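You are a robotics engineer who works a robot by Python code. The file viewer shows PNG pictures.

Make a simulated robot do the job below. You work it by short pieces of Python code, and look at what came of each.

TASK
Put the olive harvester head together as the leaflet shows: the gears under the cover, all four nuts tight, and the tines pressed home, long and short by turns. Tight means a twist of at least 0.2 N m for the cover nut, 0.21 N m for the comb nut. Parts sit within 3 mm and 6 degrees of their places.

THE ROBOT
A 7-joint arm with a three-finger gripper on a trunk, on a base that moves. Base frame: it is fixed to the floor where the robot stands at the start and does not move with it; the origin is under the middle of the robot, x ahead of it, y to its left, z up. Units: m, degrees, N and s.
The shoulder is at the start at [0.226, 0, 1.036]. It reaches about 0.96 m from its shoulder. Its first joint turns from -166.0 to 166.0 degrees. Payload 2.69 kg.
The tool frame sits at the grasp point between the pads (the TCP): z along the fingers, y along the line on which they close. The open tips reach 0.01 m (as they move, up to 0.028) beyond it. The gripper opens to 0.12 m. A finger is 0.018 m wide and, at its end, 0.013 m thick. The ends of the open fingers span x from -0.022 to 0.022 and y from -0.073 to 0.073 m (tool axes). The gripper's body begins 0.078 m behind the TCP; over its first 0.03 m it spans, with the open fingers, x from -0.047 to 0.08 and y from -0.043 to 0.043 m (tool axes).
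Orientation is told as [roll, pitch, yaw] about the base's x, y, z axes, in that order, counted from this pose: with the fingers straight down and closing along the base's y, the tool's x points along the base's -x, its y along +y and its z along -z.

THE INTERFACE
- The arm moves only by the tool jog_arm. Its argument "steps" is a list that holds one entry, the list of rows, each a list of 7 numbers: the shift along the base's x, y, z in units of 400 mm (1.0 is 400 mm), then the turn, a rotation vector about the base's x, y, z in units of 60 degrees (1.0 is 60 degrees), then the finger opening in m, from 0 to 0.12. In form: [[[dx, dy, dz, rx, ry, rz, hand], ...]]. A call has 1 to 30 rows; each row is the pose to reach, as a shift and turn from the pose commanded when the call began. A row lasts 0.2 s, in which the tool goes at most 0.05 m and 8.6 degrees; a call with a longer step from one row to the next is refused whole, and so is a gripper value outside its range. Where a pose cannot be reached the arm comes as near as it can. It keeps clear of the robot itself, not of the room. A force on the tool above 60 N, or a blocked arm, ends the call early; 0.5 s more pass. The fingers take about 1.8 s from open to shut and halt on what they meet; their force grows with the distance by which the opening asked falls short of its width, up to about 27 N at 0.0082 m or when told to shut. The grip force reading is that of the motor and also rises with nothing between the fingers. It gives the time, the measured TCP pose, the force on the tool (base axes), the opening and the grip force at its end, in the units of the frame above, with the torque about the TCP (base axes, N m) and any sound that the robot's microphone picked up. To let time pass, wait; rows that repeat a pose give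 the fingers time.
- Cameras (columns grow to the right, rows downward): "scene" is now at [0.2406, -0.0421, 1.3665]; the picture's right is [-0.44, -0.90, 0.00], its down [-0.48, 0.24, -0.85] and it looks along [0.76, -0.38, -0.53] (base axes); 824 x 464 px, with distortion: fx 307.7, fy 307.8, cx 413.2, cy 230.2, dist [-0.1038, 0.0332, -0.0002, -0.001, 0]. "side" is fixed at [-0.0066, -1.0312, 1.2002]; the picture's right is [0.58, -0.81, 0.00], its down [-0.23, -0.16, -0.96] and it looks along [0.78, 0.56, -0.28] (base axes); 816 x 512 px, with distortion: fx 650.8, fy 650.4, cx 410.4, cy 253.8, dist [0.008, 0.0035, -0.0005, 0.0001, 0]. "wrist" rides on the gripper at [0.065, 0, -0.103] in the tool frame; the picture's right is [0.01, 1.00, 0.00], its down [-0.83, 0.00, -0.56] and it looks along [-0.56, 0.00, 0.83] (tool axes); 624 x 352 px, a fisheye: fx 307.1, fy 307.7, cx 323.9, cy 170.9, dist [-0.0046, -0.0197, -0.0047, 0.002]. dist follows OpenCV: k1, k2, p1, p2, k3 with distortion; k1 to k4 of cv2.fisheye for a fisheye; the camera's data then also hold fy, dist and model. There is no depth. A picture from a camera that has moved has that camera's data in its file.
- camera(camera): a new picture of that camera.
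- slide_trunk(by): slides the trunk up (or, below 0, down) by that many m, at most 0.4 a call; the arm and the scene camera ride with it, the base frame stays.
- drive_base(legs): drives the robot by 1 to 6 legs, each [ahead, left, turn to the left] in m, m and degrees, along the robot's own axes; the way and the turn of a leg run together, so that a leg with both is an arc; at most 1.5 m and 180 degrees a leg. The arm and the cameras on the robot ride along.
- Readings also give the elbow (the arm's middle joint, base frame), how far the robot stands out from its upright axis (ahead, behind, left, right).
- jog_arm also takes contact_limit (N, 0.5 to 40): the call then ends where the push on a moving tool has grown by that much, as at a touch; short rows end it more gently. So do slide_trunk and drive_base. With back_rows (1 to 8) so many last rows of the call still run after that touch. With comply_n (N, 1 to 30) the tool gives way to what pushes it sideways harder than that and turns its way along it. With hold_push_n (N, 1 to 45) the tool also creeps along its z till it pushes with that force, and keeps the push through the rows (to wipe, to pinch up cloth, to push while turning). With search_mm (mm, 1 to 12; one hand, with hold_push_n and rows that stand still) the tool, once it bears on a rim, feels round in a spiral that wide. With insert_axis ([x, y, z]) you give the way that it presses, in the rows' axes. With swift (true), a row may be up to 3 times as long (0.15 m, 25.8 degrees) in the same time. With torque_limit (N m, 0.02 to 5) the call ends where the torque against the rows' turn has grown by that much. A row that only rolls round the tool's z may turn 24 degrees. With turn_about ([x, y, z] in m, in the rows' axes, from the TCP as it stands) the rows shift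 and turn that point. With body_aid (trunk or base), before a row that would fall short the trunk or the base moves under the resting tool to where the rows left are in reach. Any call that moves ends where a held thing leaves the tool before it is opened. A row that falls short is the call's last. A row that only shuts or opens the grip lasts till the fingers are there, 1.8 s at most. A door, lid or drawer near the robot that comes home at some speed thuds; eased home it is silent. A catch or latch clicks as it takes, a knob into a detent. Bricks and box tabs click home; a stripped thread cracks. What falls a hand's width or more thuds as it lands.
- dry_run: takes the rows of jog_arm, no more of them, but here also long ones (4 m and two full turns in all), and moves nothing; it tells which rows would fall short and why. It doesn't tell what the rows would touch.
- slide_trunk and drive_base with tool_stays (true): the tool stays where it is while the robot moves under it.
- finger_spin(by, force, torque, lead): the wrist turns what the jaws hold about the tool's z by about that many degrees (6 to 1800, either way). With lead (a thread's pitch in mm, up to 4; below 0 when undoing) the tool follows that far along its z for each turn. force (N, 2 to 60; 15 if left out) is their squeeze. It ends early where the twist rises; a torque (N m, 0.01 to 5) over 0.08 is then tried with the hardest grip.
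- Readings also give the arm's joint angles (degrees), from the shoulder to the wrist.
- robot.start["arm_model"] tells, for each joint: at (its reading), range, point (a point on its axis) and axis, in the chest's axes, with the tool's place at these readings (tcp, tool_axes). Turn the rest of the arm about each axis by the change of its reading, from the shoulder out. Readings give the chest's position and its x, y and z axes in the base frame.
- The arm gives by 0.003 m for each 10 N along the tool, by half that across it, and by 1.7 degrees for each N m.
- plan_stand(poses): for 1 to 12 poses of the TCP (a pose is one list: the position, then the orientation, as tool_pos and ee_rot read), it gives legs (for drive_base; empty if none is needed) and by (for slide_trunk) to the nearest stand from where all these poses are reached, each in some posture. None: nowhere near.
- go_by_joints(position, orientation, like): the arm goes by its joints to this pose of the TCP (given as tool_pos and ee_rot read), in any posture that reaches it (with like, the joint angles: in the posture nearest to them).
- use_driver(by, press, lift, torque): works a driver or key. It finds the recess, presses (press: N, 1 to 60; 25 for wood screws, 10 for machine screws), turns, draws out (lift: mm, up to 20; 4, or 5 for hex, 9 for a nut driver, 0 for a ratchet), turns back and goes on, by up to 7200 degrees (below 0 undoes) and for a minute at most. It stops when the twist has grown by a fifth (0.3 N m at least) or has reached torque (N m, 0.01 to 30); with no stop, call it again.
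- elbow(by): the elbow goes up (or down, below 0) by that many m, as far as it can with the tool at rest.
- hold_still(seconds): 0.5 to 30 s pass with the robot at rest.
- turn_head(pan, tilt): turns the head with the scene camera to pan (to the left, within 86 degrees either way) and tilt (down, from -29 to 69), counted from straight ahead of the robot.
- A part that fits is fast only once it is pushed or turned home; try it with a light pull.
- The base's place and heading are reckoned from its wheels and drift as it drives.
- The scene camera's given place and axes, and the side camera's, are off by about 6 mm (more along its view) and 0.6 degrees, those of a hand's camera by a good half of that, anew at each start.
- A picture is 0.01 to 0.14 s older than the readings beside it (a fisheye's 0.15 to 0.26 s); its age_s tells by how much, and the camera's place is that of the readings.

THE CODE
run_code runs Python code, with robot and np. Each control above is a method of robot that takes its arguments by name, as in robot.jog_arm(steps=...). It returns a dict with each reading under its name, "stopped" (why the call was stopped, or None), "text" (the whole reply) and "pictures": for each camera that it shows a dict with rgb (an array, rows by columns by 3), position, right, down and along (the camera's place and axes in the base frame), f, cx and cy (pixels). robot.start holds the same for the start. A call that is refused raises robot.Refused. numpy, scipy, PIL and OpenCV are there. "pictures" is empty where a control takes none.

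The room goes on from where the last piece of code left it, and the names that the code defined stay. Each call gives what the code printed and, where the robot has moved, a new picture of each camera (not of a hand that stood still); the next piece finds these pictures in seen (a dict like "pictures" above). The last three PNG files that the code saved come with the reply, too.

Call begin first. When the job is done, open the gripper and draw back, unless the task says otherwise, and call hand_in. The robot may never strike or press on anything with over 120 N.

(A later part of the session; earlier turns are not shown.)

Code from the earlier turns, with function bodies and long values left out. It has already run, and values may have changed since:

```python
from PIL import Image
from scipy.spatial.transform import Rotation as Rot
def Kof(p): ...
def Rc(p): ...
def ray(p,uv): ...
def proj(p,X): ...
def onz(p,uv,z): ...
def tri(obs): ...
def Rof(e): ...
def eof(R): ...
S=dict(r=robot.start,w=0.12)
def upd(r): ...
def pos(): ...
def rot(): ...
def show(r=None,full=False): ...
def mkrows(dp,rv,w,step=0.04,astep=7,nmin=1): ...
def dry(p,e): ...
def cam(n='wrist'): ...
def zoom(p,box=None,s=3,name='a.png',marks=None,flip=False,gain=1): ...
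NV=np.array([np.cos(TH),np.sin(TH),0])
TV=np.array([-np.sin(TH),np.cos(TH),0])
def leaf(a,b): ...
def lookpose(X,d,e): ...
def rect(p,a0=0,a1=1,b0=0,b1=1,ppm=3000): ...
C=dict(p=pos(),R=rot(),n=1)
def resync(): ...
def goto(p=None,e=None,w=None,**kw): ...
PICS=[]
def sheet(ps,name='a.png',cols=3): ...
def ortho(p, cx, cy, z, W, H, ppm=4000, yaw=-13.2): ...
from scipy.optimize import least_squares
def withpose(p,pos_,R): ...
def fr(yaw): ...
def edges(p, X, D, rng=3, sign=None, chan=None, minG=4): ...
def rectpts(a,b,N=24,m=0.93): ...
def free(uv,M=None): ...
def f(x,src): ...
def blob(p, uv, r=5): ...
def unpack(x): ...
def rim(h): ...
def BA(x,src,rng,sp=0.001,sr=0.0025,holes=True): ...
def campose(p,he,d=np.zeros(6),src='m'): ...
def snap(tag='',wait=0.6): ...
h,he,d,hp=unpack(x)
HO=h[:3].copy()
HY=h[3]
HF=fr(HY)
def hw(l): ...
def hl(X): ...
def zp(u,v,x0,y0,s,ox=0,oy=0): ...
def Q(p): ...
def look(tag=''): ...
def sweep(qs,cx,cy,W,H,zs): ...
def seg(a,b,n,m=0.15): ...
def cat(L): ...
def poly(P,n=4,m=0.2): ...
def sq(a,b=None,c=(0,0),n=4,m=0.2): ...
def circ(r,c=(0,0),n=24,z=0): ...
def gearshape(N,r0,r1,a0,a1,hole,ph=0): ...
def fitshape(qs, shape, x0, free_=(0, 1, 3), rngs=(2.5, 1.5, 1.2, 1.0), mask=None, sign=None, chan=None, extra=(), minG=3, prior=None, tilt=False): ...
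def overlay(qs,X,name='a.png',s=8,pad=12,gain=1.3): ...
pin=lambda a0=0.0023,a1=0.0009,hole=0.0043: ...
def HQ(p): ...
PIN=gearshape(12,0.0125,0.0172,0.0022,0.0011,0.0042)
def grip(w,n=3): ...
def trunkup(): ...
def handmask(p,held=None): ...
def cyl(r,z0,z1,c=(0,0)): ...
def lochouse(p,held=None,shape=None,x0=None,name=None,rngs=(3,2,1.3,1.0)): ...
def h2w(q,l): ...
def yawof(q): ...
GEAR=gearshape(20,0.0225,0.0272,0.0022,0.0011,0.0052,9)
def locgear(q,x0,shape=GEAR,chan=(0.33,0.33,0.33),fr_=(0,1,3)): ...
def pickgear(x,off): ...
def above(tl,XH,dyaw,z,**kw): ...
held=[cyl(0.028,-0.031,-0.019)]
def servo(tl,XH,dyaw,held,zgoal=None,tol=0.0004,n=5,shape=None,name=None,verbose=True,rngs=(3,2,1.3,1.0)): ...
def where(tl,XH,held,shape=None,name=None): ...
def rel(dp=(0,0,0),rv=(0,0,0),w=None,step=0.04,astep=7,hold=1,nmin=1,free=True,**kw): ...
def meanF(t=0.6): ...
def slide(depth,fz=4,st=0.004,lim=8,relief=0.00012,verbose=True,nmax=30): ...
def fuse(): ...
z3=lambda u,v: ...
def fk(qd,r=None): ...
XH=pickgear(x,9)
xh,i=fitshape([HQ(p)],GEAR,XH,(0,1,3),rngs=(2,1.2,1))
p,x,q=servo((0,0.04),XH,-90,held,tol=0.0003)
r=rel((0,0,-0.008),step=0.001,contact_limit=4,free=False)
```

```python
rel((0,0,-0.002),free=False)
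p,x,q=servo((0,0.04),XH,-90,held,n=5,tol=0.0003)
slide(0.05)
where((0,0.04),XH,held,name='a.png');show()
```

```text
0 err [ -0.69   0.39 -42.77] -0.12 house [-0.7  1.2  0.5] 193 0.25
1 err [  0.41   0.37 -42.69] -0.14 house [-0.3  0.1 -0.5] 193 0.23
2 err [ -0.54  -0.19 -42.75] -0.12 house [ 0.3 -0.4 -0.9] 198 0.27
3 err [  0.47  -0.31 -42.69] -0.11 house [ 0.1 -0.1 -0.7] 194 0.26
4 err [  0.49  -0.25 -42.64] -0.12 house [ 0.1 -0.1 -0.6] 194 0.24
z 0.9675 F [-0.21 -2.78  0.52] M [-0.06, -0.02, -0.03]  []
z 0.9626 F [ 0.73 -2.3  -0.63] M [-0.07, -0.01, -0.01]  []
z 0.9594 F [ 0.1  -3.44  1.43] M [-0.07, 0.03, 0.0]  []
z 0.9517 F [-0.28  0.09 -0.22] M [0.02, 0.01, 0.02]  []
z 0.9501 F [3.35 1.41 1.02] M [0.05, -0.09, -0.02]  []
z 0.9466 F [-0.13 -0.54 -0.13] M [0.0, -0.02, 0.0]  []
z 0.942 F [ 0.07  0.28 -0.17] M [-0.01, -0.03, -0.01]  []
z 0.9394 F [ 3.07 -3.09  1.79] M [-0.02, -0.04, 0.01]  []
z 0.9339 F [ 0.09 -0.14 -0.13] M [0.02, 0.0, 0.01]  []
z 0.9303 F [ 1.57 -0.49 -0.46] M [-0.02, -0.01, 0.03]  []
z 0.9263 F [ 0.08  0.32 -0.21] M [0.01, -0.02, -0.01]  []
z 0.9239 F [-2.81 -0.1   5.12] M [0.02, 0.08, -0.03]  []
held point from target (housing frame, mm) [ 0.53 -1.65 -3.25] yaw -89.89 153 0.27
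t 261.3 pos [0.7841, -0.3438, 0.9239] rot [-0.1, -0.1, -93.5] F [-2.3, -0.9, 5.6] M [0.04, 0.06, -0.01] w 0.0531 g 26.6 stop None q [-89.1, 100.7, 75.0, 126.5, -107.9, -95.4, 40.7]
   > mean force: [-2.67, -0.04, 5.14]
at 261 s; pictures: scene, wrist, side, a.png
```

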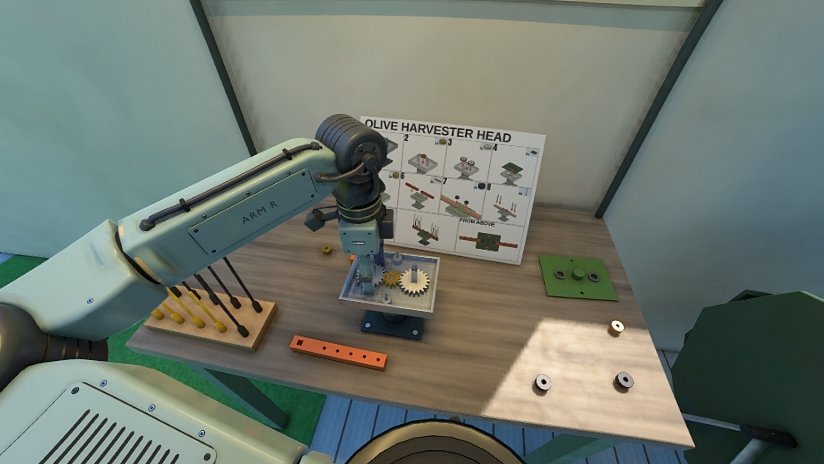

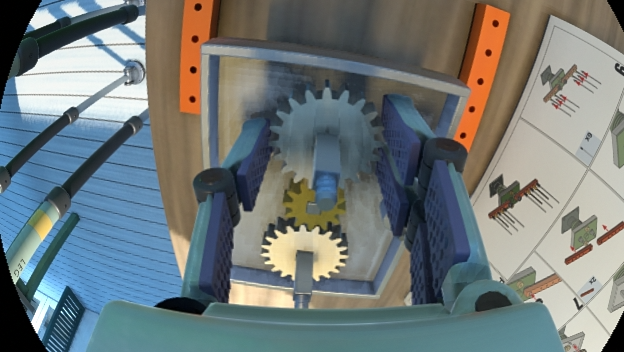

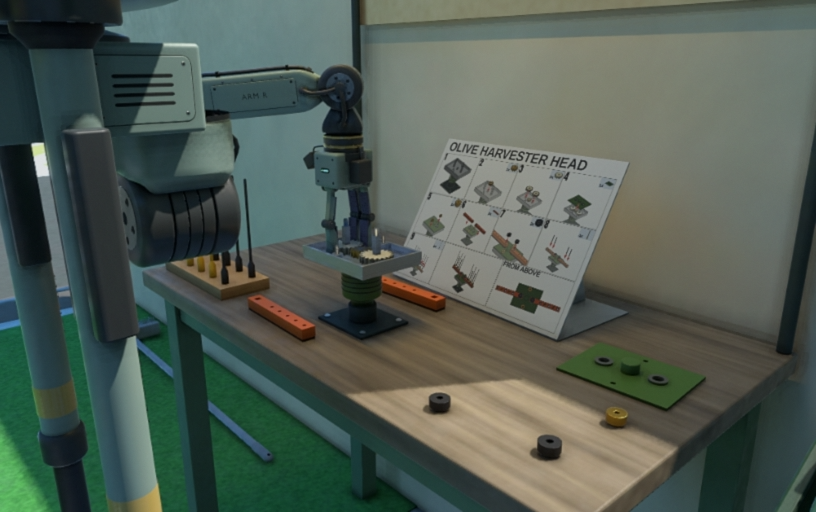

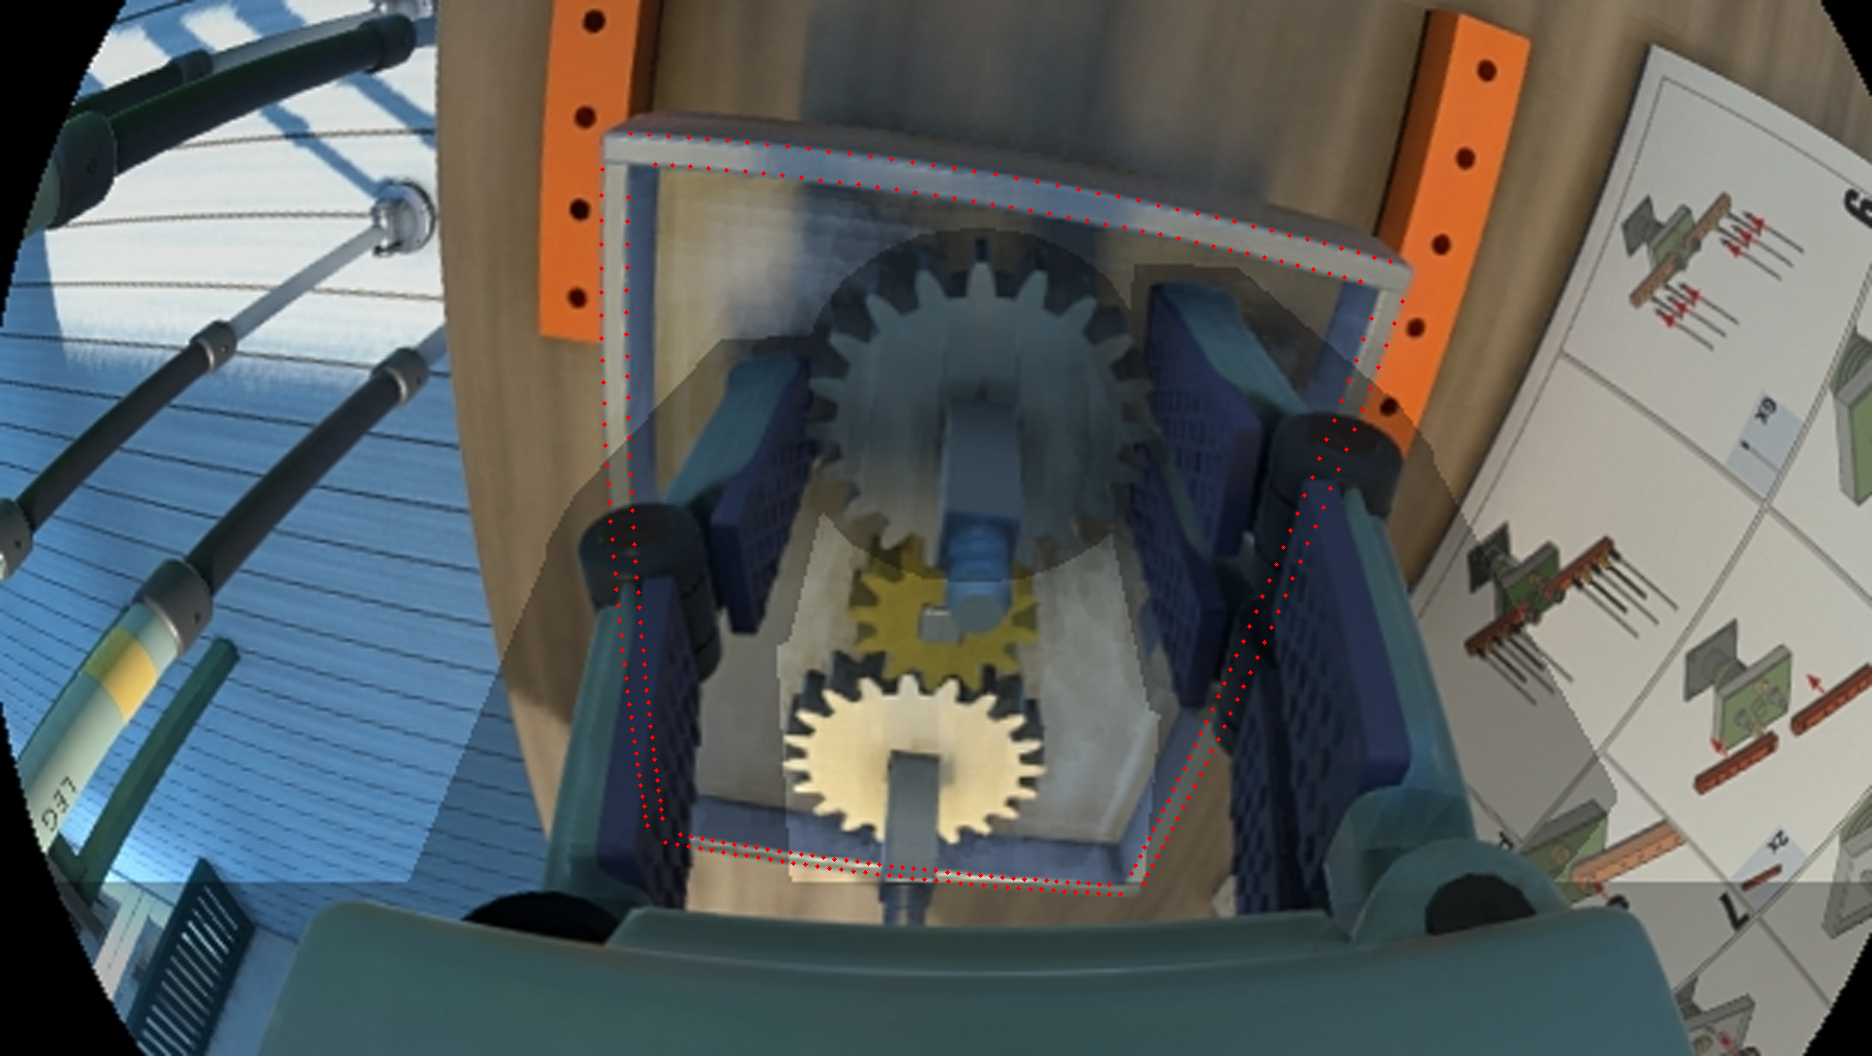

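```python
rel((0,0,0.0015),free=False)
show(grip(0.061))
show(rel((0,0,0.085),step=0.015))
show(goto([0.745,-0.374,1.01],-13,w=0.1))
p=snap('gears');xx,i,q=lochouse(p);print(xx)
for tl,sh in (((0,0),PIN),((0,0.04),GEAR),((0,-0.04),GEAR)):
    x,i=fitshape([q],sh,np.r_[xx[:3]+fr(xx[3])@[tl[0],tl[1],-0.0016],xx[3]],(0,1,2,3),rngs=(1.5,1.2,1));print(((x[:3]-xx[:3])@fr(xx[3]))*1000,x[3]-xx[3],i['n'],i['med'])
zoom(q,(190,20,450,220),6,'b.png')
show(goto([0.77,-0.7,1.0],-13));trunkup()
show(goto([0.79,-0.80,0.92],-13));qa=look('cover')
show(goto([0.80,-0.84,0.90],30));qb=look('cover')
show(goto([0.82,-0.80,0.88],-13));qc=look('cover')
Image.fromarray(np.hstack([ortho(q,0.835,-0.805,0.784,0.2,0.16,3100)[0] for q in (qa,qb,qc)])).save('a.png')
```

```text
t 262.8 pos [0.7861, -0.343, 0.9242] rot [-0.2, -0.2, -93.5] F [-0.5, -0.8, -0.9] M [0.02, -0.01, 0.0] w 0.0613 g 0.0 stop None q [-89.1, 100.7, 74.9, 126.3, -107.9, -95.5, 40.9]
   > mean force: [-0.73, -0.32, -0.13]
   > joints allow a turn about the tool's z of: [130.0, -80.0]
t 264.4 pos [0.7829, -0.3435, 1.007] rot [-0.1, -0.2, -93.5] F [-1.0, 0.6, -0.3] M [0.02, 0.0, -0.01] w 0.0613 g 0.0 stop None q [-88.7, 106.4, 65.4, 120.2, -117.3, -101.7, 42.4]
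   > joints allow a turn about the tool's z of: [130.0, -30.0]
t 267.5 pos [0.7443, -0.374, 1.0096] rot [0.2, -0.4, -13.0] F [-0.3, 0.8, 0.9] M [-0.01, 0.02, 0.0] w 0.1002 g 0.0 stop None q [-91.1, 110.3, 62.5, 127.6, -122.6, -97.5, -43.8]
   > joints allow a turn about the tool's z of: [220.0, -10.0]
[  0.7761  -0.3811   0.9085 -12.6245]
[-1.7905  0.1206  3.4687] 0.4483867127185519 87 0.31
[ 0.5484 40.2604 -1.1119] 0.0784595452216994 133 0.13
[  0.2078 -40.0101  -1.3774] -0.23239940575211548 134 0.13
t 270.5 pos [0.7708, -0.6997, 1.0018] rot [0.1, -0.3, -13.0] F [-0.6, -0.3, 0.0] M [-0.02, 0.03, -0.01] w 0.1002 g 0.2 stop None q [-31.1, 112.6, 76.6, 105.5, -115.3, -96.0, -78.5]
   > joints allow a turn about the tool's z of: [250.0, -100.0]
t 271.9 pos [0.7887, -0.7995, 0.9198] rot [0.2, -0.1, -13.0] F [-0.5, 0.1, 0.4] M [-0.01, -0.03, 0.01] w 0.1002 g 0.1 stop None q [-14.5, 106.6, 88.5, 93.4, -106.5, -90.6, -79.3]
   > joints allow a turn about the tool's z of: [250.0, -100.0]
t 274.5 pos [0.7995, -0.8407, 0.9005] rot [0.0, -0.1, 30.0] F [-1.1, 0.4, -0.1] M [-0.01, -0.01, 0.02] w 0.1002 g 0.1 stop None q [-7.5, 108.1, 95.4, 85.4, -108.4, -86.5, -119.5]
   > joints allow a turn about the tool's z of: [290.0, -60.0]
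t 277.0 pos [0.819, -0.8002, 0.88] rot [-0.1, -0.4, -12.9] F [0.7, -0.5, -0.9] M [0.0, 0.02, -0.01] w 0.1002 g 0.0 stop None q [-14.2, 104.2, 92.8, 90.3, -104.0, -87.1, -75.6]
   > joints allow a turn about the tool's z of: [240.0, -100.0]
at 278 s; pictures: scene, wrist, side, b.png, a.png
```

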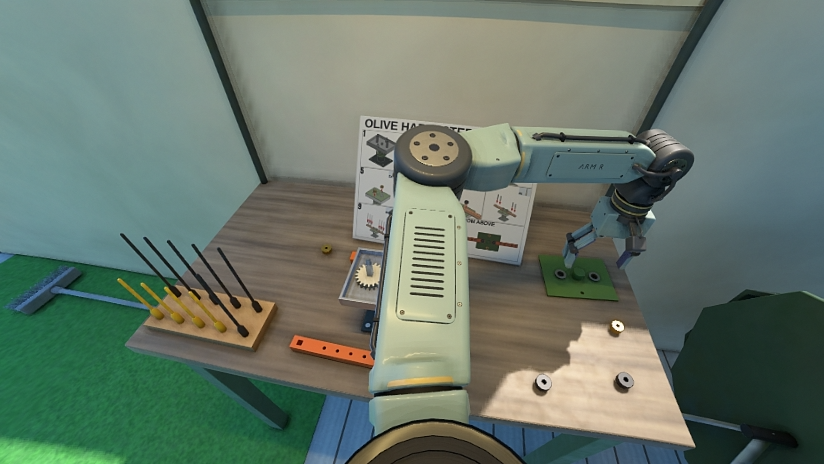

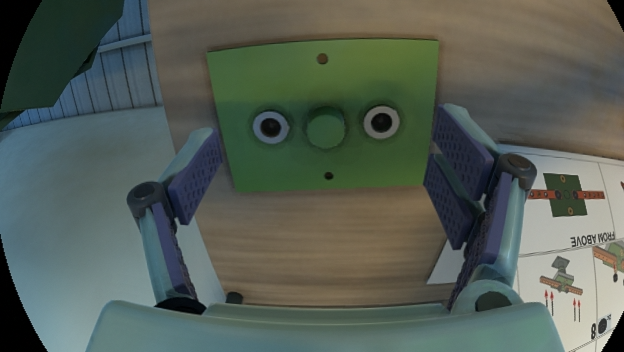

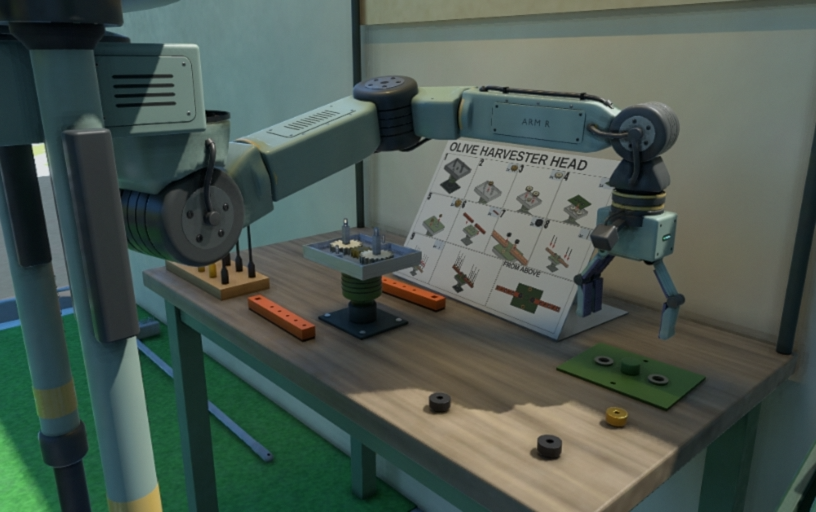

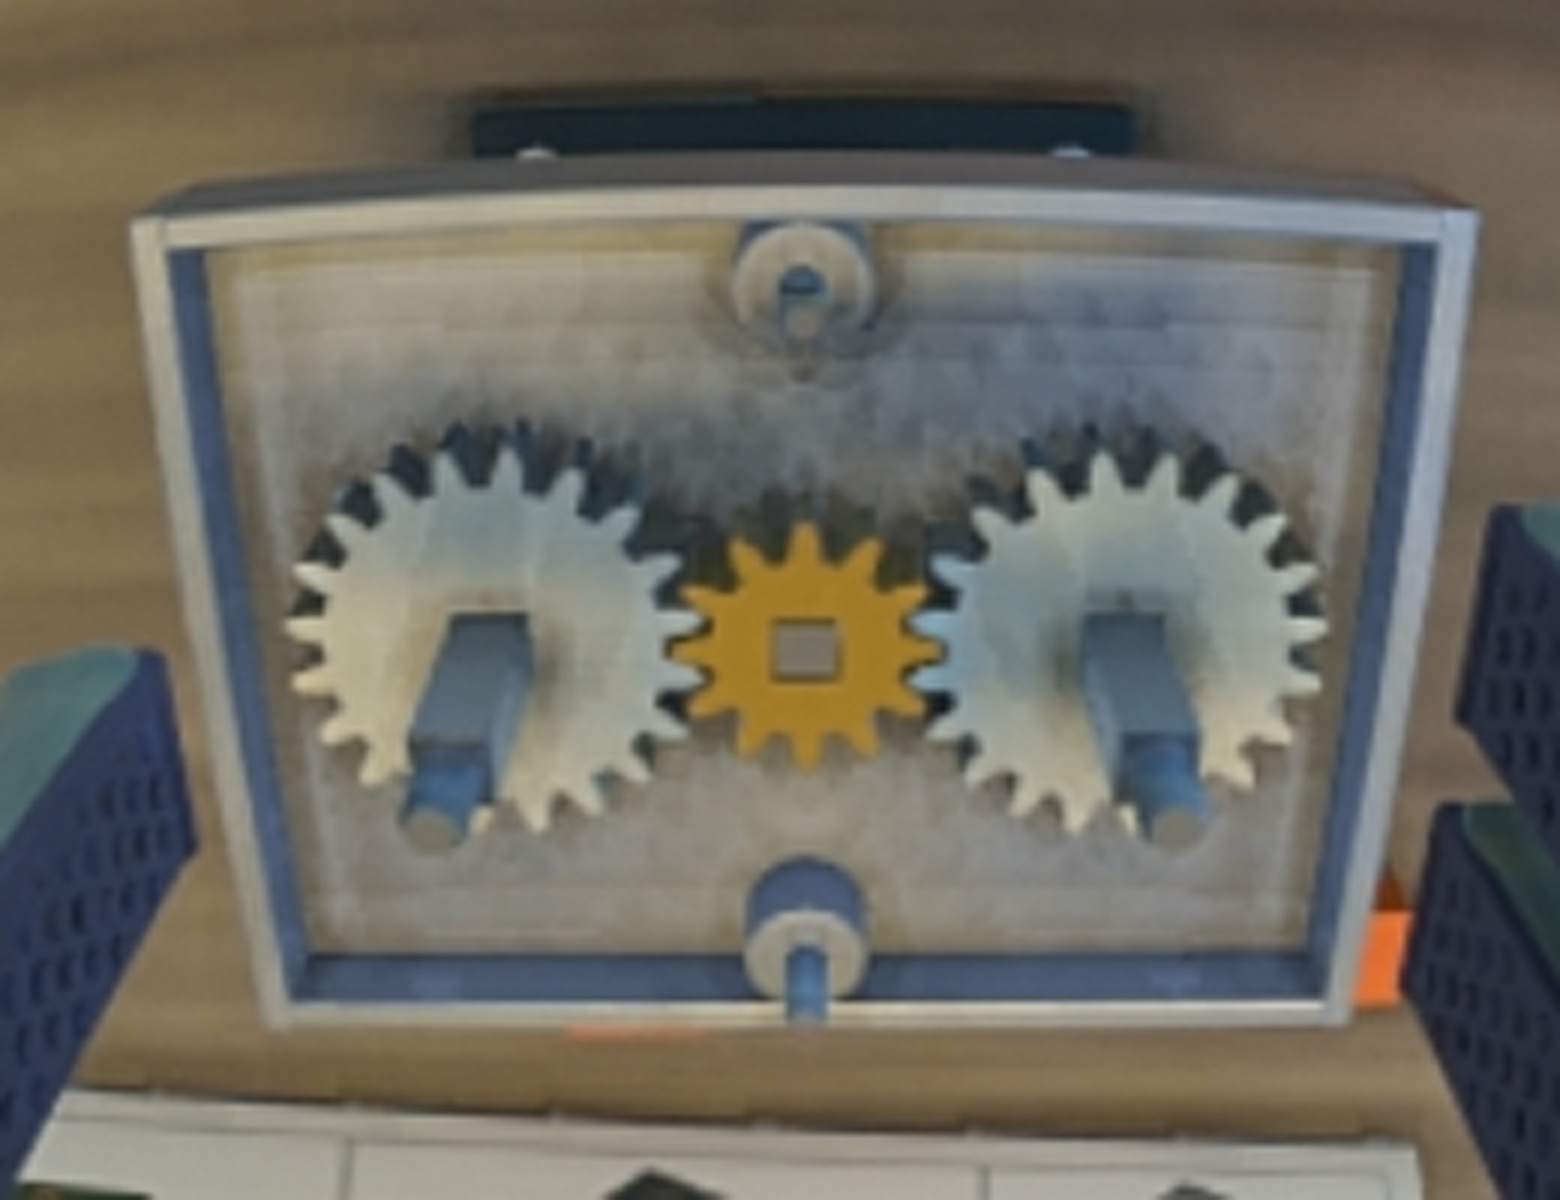

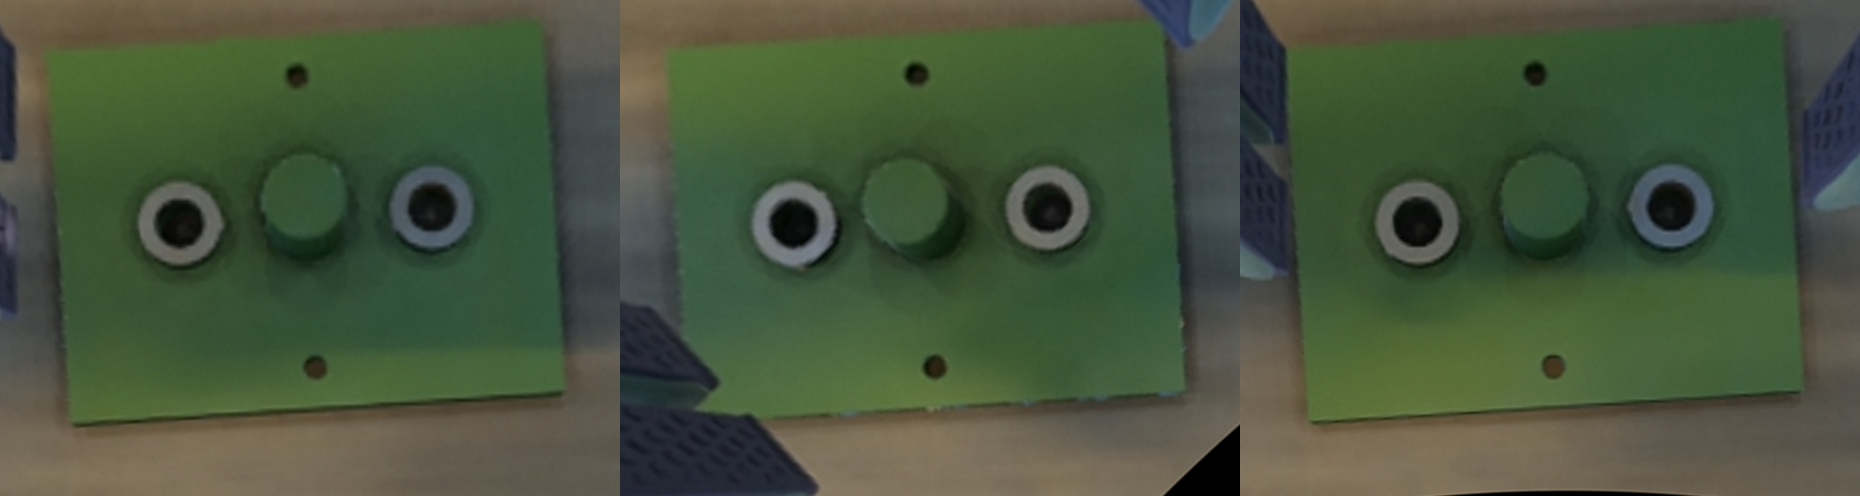

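```python
def fitm(qs,shape,x0,fr_,**kw):
    x,i=fitshape(qs,shape,x0,fr_,**kw);print('fit',x,i['n'],i['tot'],i['med']);return x,i
cov=lambda a=0.06,b=0.08: rectpts(a,b,30)
qs=[qa,qb,qc];MM={q['id']:handmask(q) for q in qs};mk=lambda q,m:free(m,MM[q['id']])
c0=np.array([0.835,-0.805,0.784])+NV*(248-220)/3100+TV*(310-305)/3100
GR=(-0.5,1,-0.5)
for q in qs:
    xc,i=fitm([q],cov,np.r_[c0,-9.7],(0,1,3,4,5),extra=(0.06,0.08),mask=mk,rngs=(4,2,1.3,1))
xc,i=fitm(qs,cov,np.r_[c0,-9.7],(0,1,2,3,4,5),extra=(0.06,0.08),mask=mk,rngs=(4,2,1.3,1))
for q in qs:
    x1,_=fitshape([q],cov(0.0598,0.0798),xc[:4],(0,1,3),mask=mk)
    k=lambda r,z: circ(r,z=z)
    x2,i2=fitshape([q],k,x1,(4,5),extra=(0.013,0.015),rngs=(3,2,1.3,1));print('knob',x2[4:],i2['n'],i2['med'])
    k=lambda r,z,ri: cat([circ(r,(0,s*0.04),z=z) for s in (-1,1)]+[circ(ri,(0,s*0.04),z=z) for s in (-1,1)])
    x3,i3=fitshape([q],k,x1,(4,5,6),extra=(0.013,0.003,0.0075),rngs=(2,1.3,1));print('bush',x3[4:],i3['n'],i3['med'])
    k=lambda r,d: cat([circ(r,(s*d,0)) for s in (-1,1)])
    x4,i4=fitshape([q],k,x1,(4,5),extra=(0.0035,0.047),rngs=(2,1.3,1));print('hole',x4[4:],i4['n'],i4['med'])
overlay([qc],np.r_[i['X'],i2['X'],i3['X'],i4['X']],s=5)
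zoom(seen['side'],(540,330,720,420),8,'b.png')
```

```text
fit [ 0.8437 -0.8057  0.784  -9.5174  0.0601  0.0801] 120 120 0.16
fit [ 0.8441 -0.8057  0.784  -9.701   0.0602  0.0804] 103 120 0.11
fit [ 0.8445 -0.8054  0.784  -9.5548  0.0603  0.0802] 90 120 0.14
fit [ 0.8445 -0.8056  0.7832 -9.5989  0.0604  0.0805] 313 360 0.23
knob [0.0129 0.0154] 24 0.15
bush [0.0131 0.0043 0.0077] 96 0.15
hole [0.0037 0.0472] 48 0.11
knob [0.0127 0.0164] 23 0.4
bush [0.0131 0.005  0.0078] 96 0.3
hole [0.0036 0.0475] 48 0.46
knob [0.0129 0.0158] 24 0.39
bush [0.0131 0.0046 0.0078] 96 0.31
hole [0.0038 0.0475] 48 0.42
at 278 s; pictures: a.png, b.png
```

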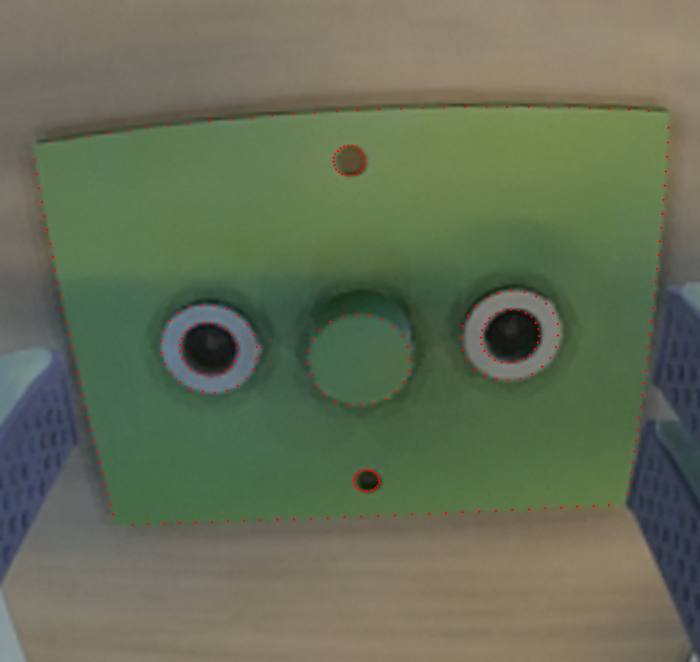

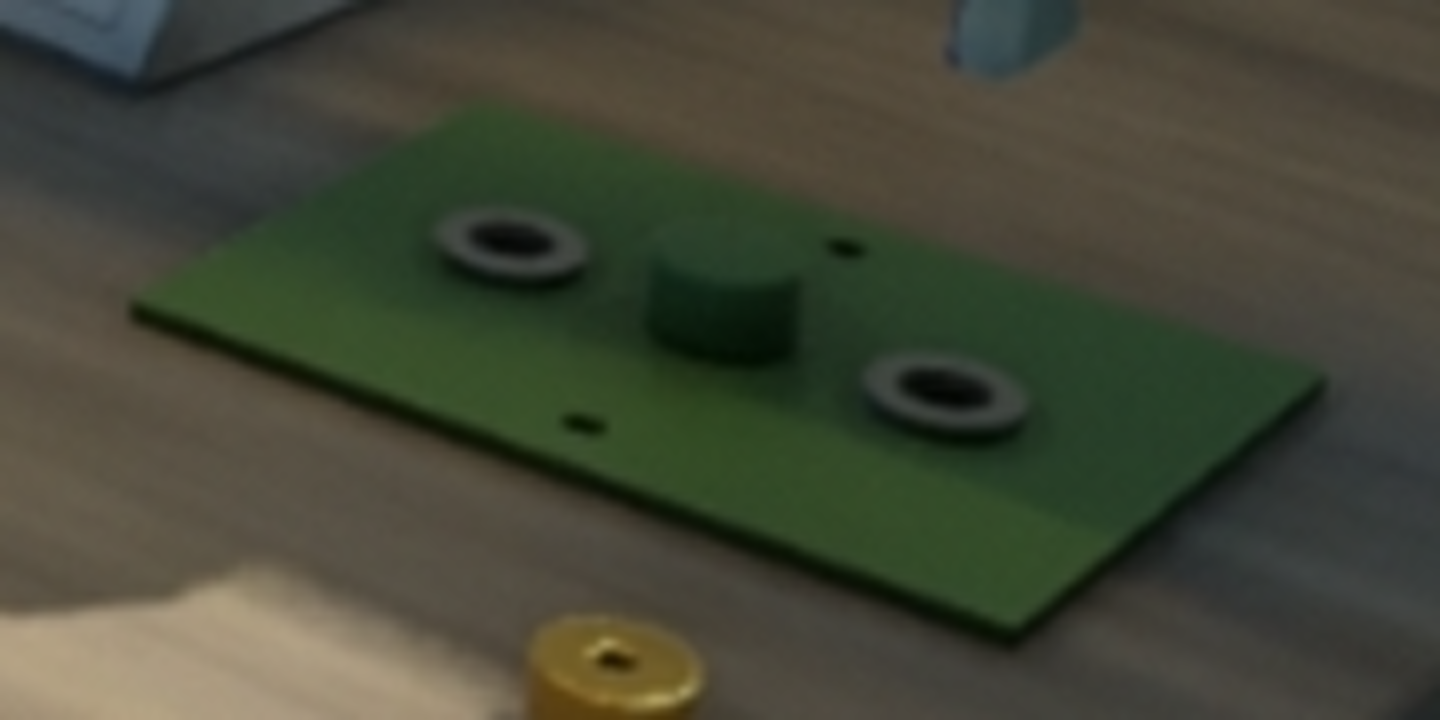

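```python
COV=cat([rectpts(0.06,0.08,30)]+[circ(0.013,(0,s*0.04),z=0.0042) for s in (-1,1)]+[circ(0.0077,(0,s*0.04),z=0.0042) for s in (-1,1)]+[circ(0.0037,(s*0.047,0),n=12) for s in (-1,1)])
def loccover(p,x0,hand=False,fr_=(0,1,3),rngs=(3,2,1.3,1)):
    q=HQ(p) if hand else Q(p);M=handmask(p)
    x,i=fitm([q],COV,x0,fr_,mask=lambda q,m:free(m,M),rngs=rngs);return x,i,q
def level(yaw):
    # trim the commanded tilt from the mean of the last picture's readings
    q=Q(PICS[-1]);rv=Rot.from_matrix(Rof([0,0,yaw])@q['R'].T).as_rotvec(degrees=True);return rv
xc=np.array([0.8443,-0.8056,0.7835,-9.6])
show(goto([xc[0],xc[1],0.88],xc[3]-90,w=0.042))
show(goto([xc[0],xc[1],0.835],xc[3]-90))
p=snap('cover');x,i,q=loccover(p,xc);d=x[:3]-q['P'];d[2]=0.8127-q['P'][2];print(eof(q['R']))
rel(d,level(x[3]-90),step=0.008)
for k in range(4):
    p=snap('cover');x,i,q=loccover(p,x);d=x[:3]-q['P'];d[2]=0.8127-q['P'][2];print(d*1000,eof(q['R']))
    if np.hypot(*d[:2])<0.0007 and abs(d[2])<0.001: break
    rel(d*0.7)
z0=q['P'][2]
grip(0.029);show(grip(0.0))
p=snap('cover');xh,i,q=loccover(p,[0,0,0.7835-z0,90],True)
show(rel((0,0,0.04),step=0.01))
p=snap('cover');xh,i,q=loccover(p,xh,True);xh2,i,q=loccover(p,xh,True,(0,1,2,3));show()
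zoom(q,None,3,marks=proj(q,i['X']))
```

```text
t 280.6 pos [0.8422, -0.804, 0.8799] rot [-0.2, -0.2, -99.5] F [-0.1, 0.2, -0.3] M [0.01, 0.0, 0.0] w 0.0417 g 0.1 stop None q [-13.0, 99.2, 88.8, 84.9, -99.2, -91.8, 14.2]
   > joints allow a turn about the tool's z of: [150.0, -190.0]
t 281.5 pos [0.8431, -0.8077, 0.8342] rot [0.0, -0.1, -99.4] F [-0.5, 0.1, 0.1] M [-0.04, 0.03, 0.04] w 0.0417 g 0.1 stop None q [-12.8, 96.3, 92.1, 85.7, -96.4, -88.1, 13.5]
   > joints allow a turn about the tool's z of: [150.0, -190.0]
fit [ 0.8436 -0.8065  0.7835 -9.5829] 153 240 0.53
[  0.0165  -0.2725 -99.3841]
fit [ 0.8427 -0.8065  0.7835 -9.6548] 148 240 0.47
[-1.1365 -0.0248 -1.0056] [ -0.0244   0.1834 -99.907 ]
fit [ 0.8427 -0.8064  0.7835 -9.6795] 148 240 0.43
[-1.1268  0.0602 -0.7958] [  0.0076   0.0979 -99.904 ]
fit [ 0.8411 -0.8057  0.7835 -9.6206] 149 240 0.59
[-1.2283 -0.3628 -1.6216] [  0.0154   0.0751 -99.8957]
fit [ 0.8413 -0.8061  0.7835 -9.6889] 148 240 0.47
[-0.8978 -0.1985 -1.1099] [  0.0389   0.0414 -99.8801]
t 290.3 pos [0.8413, -0.804, 0.8137] rot [0.0, 0.0, -100.0] F [0.5, 0.7, 7.3] M [0.03, -0.07, -0.03] w 0.0254 g 25.8 stop None q [-12.9, 94.4, 93.1, 86.4, -94.6, -87.2, 13.5]
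   > mean force: [0.53, -0.44, 6.84]
   > joints allow a turn about the tool's z of: [150.0, -200.0]
fit [ 0.0004  0.0004 -0.0303 90.3136] 149 240 0.49
t 292.1 pos [0.8405, -0.8053, 0.8525] rot [0.0, 0.0, -99.8] F [-0.6, 1.0, -1.0] M [0.01, -0.01, -0.02] w 0.0254 g 26.0 stop None q [-13.1, 97.5, 90.7, 86.0, -97.5, -89.8, 13.8]
   > joints allow a turn about the tool's z of: [150.0, -190.0]
fit [ 0.0004  0.0004 -0.0303 90.3251] 148 240 0.5
fit [-0.0003  0.0005 -0.0288 90.3806] 148 240 0.18
t 292.7 pos [0.8406, -0.8054, 0.8522] rot [0.0, 0.1, -99.8] F [1.4, 0.3, -1.5] M [0.01, 0.0, 0.02] w 0.0254 g 25.4 stop None q [-13.0, 97.5, 90.7, 86.0, -97.5, -89.8, 13.8]
   > mean force: [-0.2, 0.1, -1.28]
at 293 s; pictures: scene, wrist, side, a.png
```

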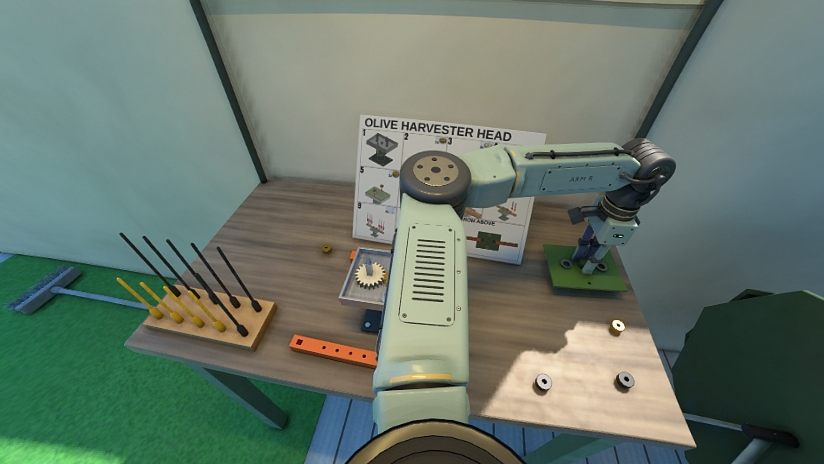

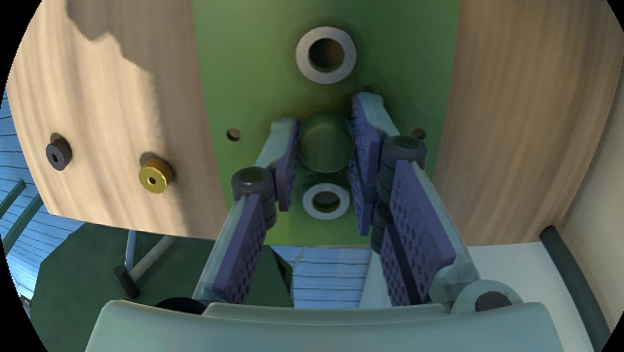

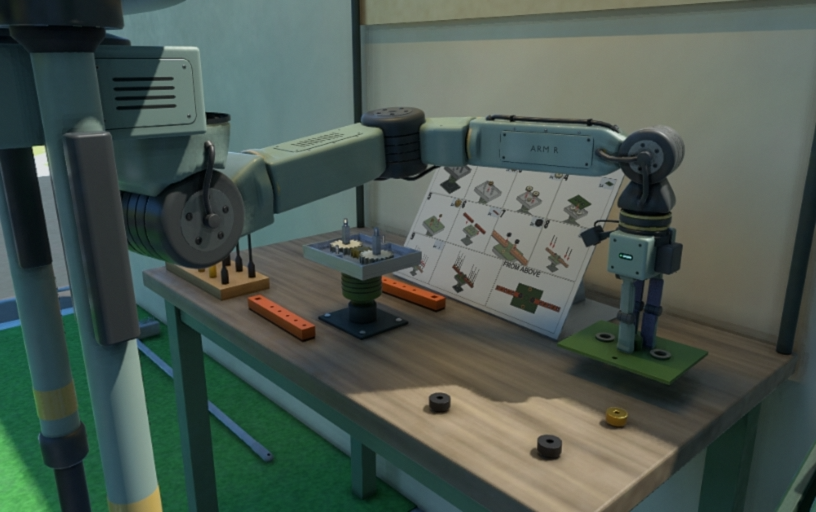

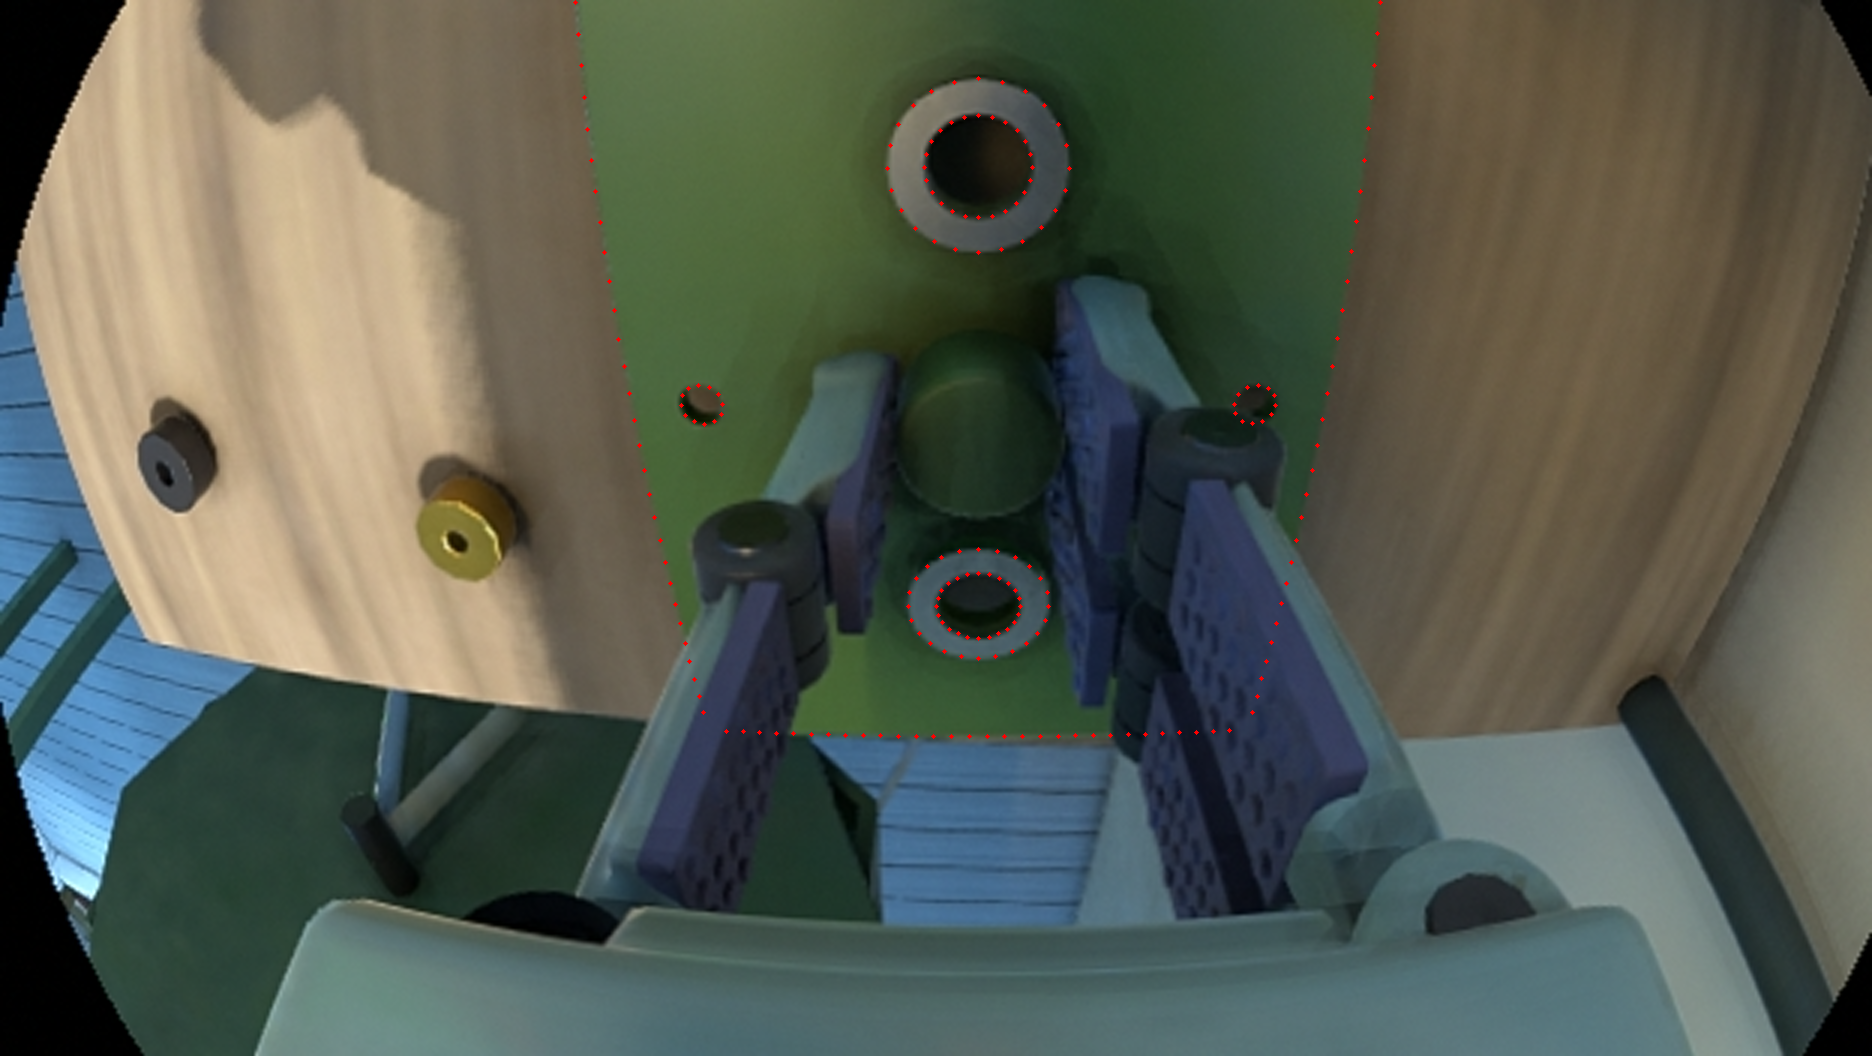

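```python
XH=xh2.copy();HPW=hp.copy()
def locmarks(p,pts,M=None,r=5):
    q=Q(p);obs=[]
    for P in pts:
        uv=proj(q,P)
        if not(6<uv[0]<617 and 6<uv[1]<296): continue
        if M is not None and not free(uv[None],M)[0]: continue
        b=blob(q,uv,r)
        if b is not None and np.linalg.norm(b-uv)<4: obs.append((P,b))
    P=np.array([o[0] for o in obs]);B=np.array([o[1] for o in obs])
    def f(x): return np.r_[((proj(q,(P-HO)@fr(x[3]).T+HO+x[:3])-B)/0.2).ravel(),x[:3]/0.0007,x[3]/0.15]
    s=least_squares(f,np.zeros(4),x_scale=[.001,.001,.001,.1],loss='soft_l1')
    return np.r_[HO+s.x[:3],HY+s.x[3]],dict(n=len(P),med=float(np.median(abs(s.fun)).round(2)),X=(P-HO)@fr(s.x[3]).T+HO+s.x[:3]),q
_lochouse=lochouse
MODE=dict(m='rim')
def lochouse(p,held=None,shape=None,x0=None,name=None,rngs=(3,2,1.3,1.0)):
    if MODE['m']=='rim': return _lochouse(p,held,shape,x0,name,rngs)
    x,i,q=locmarks(p,HPW,handmask(p,held))
    if name:
        tops=np.concatenate([circ(0.0032,(0,s*0.04),z=0.042)[0] for s in (-1,1)])@fr(x[3]).T+x[:3]
        zoom(q,None,3,name,marks=proj(q,np.r_[i['X'],tops]),gain=1.4)
    return x,i,q
MODE['m']='marks'
show(goto([0.82,-0.78,1.02],step=0.03));trunkup()
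show(above((0,0),XH,0,1.02))
held=[np.array([(a,b,z) for a in (-0.08,0.0,0.08) for b in (-0.06,0.06) for z in (-0.029,-0.033)])]
p,x,q=servo((0,0),XH,0,held,zgoal=0.042+0.004+0.005,name='a.png',tol=0.0006);show();print(eof(q['R']))
```

```text
t 294.5 pos [0.8205, -0.7827, 1.0215] rot [0.0, 0.1, -99.8] F [0.3, 0.2, -1.9] M [0.0, -0.01, 0.02] w 0.0254 g 25.6 stop None q [-14.8, 109.9, 78.8, 83.1, -108.9, -102.8, 14.3]
   > joints allow a turn about the tool's z of: [160.0, -190.0]
t 297.2 pos [0.775, -0.3835, 1.0188] rot [0.0, -0.2, -103.1] F [0.0, -0.3, -1.0] M [-0.01, 0.02, 0.01] w 0.0254 g 25.7 stop None q [-83.4, 106.1, 62.5, 121.7, -119.0, -103.2, 44.1]
   > joints allow a turn about the tool's z of: [130.0, -30.0]
Traceback (most recent call last):
  File "code30", line 4, in servo
    p=snap('servo');x,i,q=lochouse(p,held,shape,name=name,rngs=rngs)
                          ~~~~~~~~^^^^^^^^^^^^^^^^^^^^^^^^^^^^^^^^^^
  File "code43", line 19, in lochouse
    x,i,q=locmarks(p,HPW,handmask(p,held))
          ~~~~~~~~^^^^^^^^^^^^^^^^^^^^^^^^
  File "code43", line 13, in locmarks
    s=least_squares(f,np.zeros(4),x_scale=[.001,.001,.001,.1],loss='soft_l1')
  File "code43", line 12, in f
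    def f(x): return np.r_[((proj(q,(P-HO)@fr(x[3]).T+HO+x[:3])-B)/0.2).ravel(),x[:3]/0.0007,x[3]/0.15]
                                     ~^~~
ValueError: operands could not be broadcast together with shapes (0,) (3,)
at 298 s; pictures: scene, wrist, side
```

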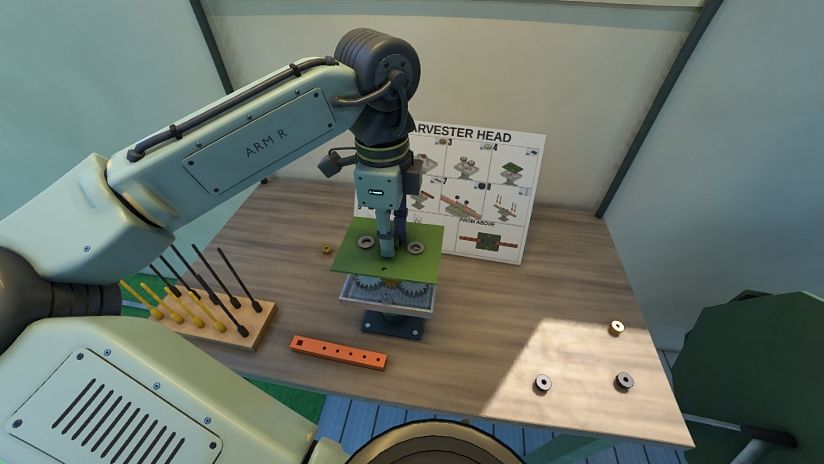

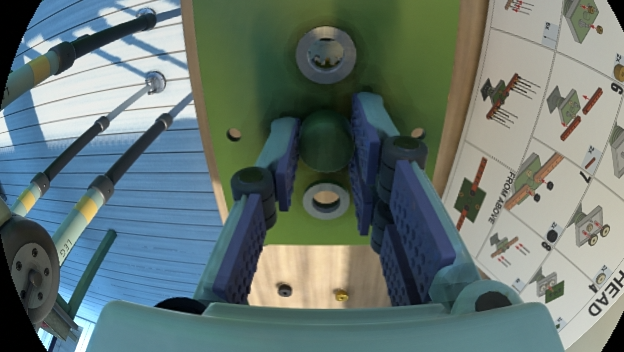

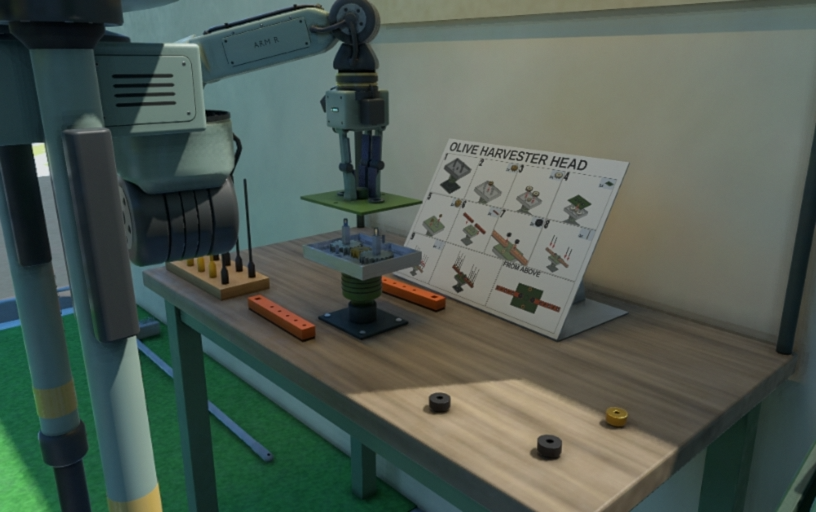

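```python
def lochouse(p,held=None,shape=None,x0=None,name=None,rngs=(3,2,1.3,1.0)):
    if MODE['m']=='rim': return _lochouse(p,held,shape,x0,name,rngs)
    if MODE['m']=='none': return np.r_[HO,HY],dict(n=0,med=0),Q(p)
    return MODE['f'](p,held,name)
MODE['m']='none'
p,x,q=servo((0,0),XH,0,held,zgoal=0.042+0.004+0.005,tol=0.001,n=3);show()
r=rel((0,0,-0.0125),step=0.0015,contact_limit=4,free=False);show(r)
p=snap('cov');q=Q(p)
tops=np.concatenate([circ(0.0032,(0,s*0.04),z=0.042)[0] for s in (-1,1)])@HF.T+HO
a=zoom(q,(286,15,366,95),10,marks=proj(q,tops),gain=1.5);b=zoom(q,(286,160,366,240),10,marks=proj(q,tops),gain=1.5);Image.fromarray(np.hstack([a,b])).save('a.png')
print(hl(h2w(q,XH[:3]))*1000,eof(q['R']))
```

```text
0 err [  0.51   2.22 -31.44] 0.14 house [0. 0. 0.] 0 0
1 err [-1.27  0.65 -1.81] 0.1 house [0. 0. 0.] 0 0
2 err [ 0.59 -0.98  0.63] 0.1 house [0. 0. 0.] 0 0
t 301.4 pos [0.7752, -0.3796, 0.9866] rot [0.1, -0.3, -103.1] F [-0.5, 0.3, -1.7] M [0.0, 0.0, -0.01] w 0.0254 g 25.1 stop None q [-84.1, 103.8, 65.9, 124.6, -115.6, -100.8, 44.0]
   > mean force: [0.04, 0.15, -1.45]
t 303.6 pos [0.7746, -0.3816, 0.9741] rot [0.1, -0.3, -103.1] F [-1.0, 0.1, -1.7] M [-0.01, 0.01, -0.03] w 0.0254 g 25.4 stop None q [-84.2, 102.8, 67.1, 125.8, -114.2, -100.1, 43.5]
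   > joints allow a turn about the tool's z of: [130.0, -50.0]
[-1.438  -0.6447 37.623 ] [   0.0578   -0.2934 -103.1249]
at 304 s; pictures: scene, wrist, side, a.png
```

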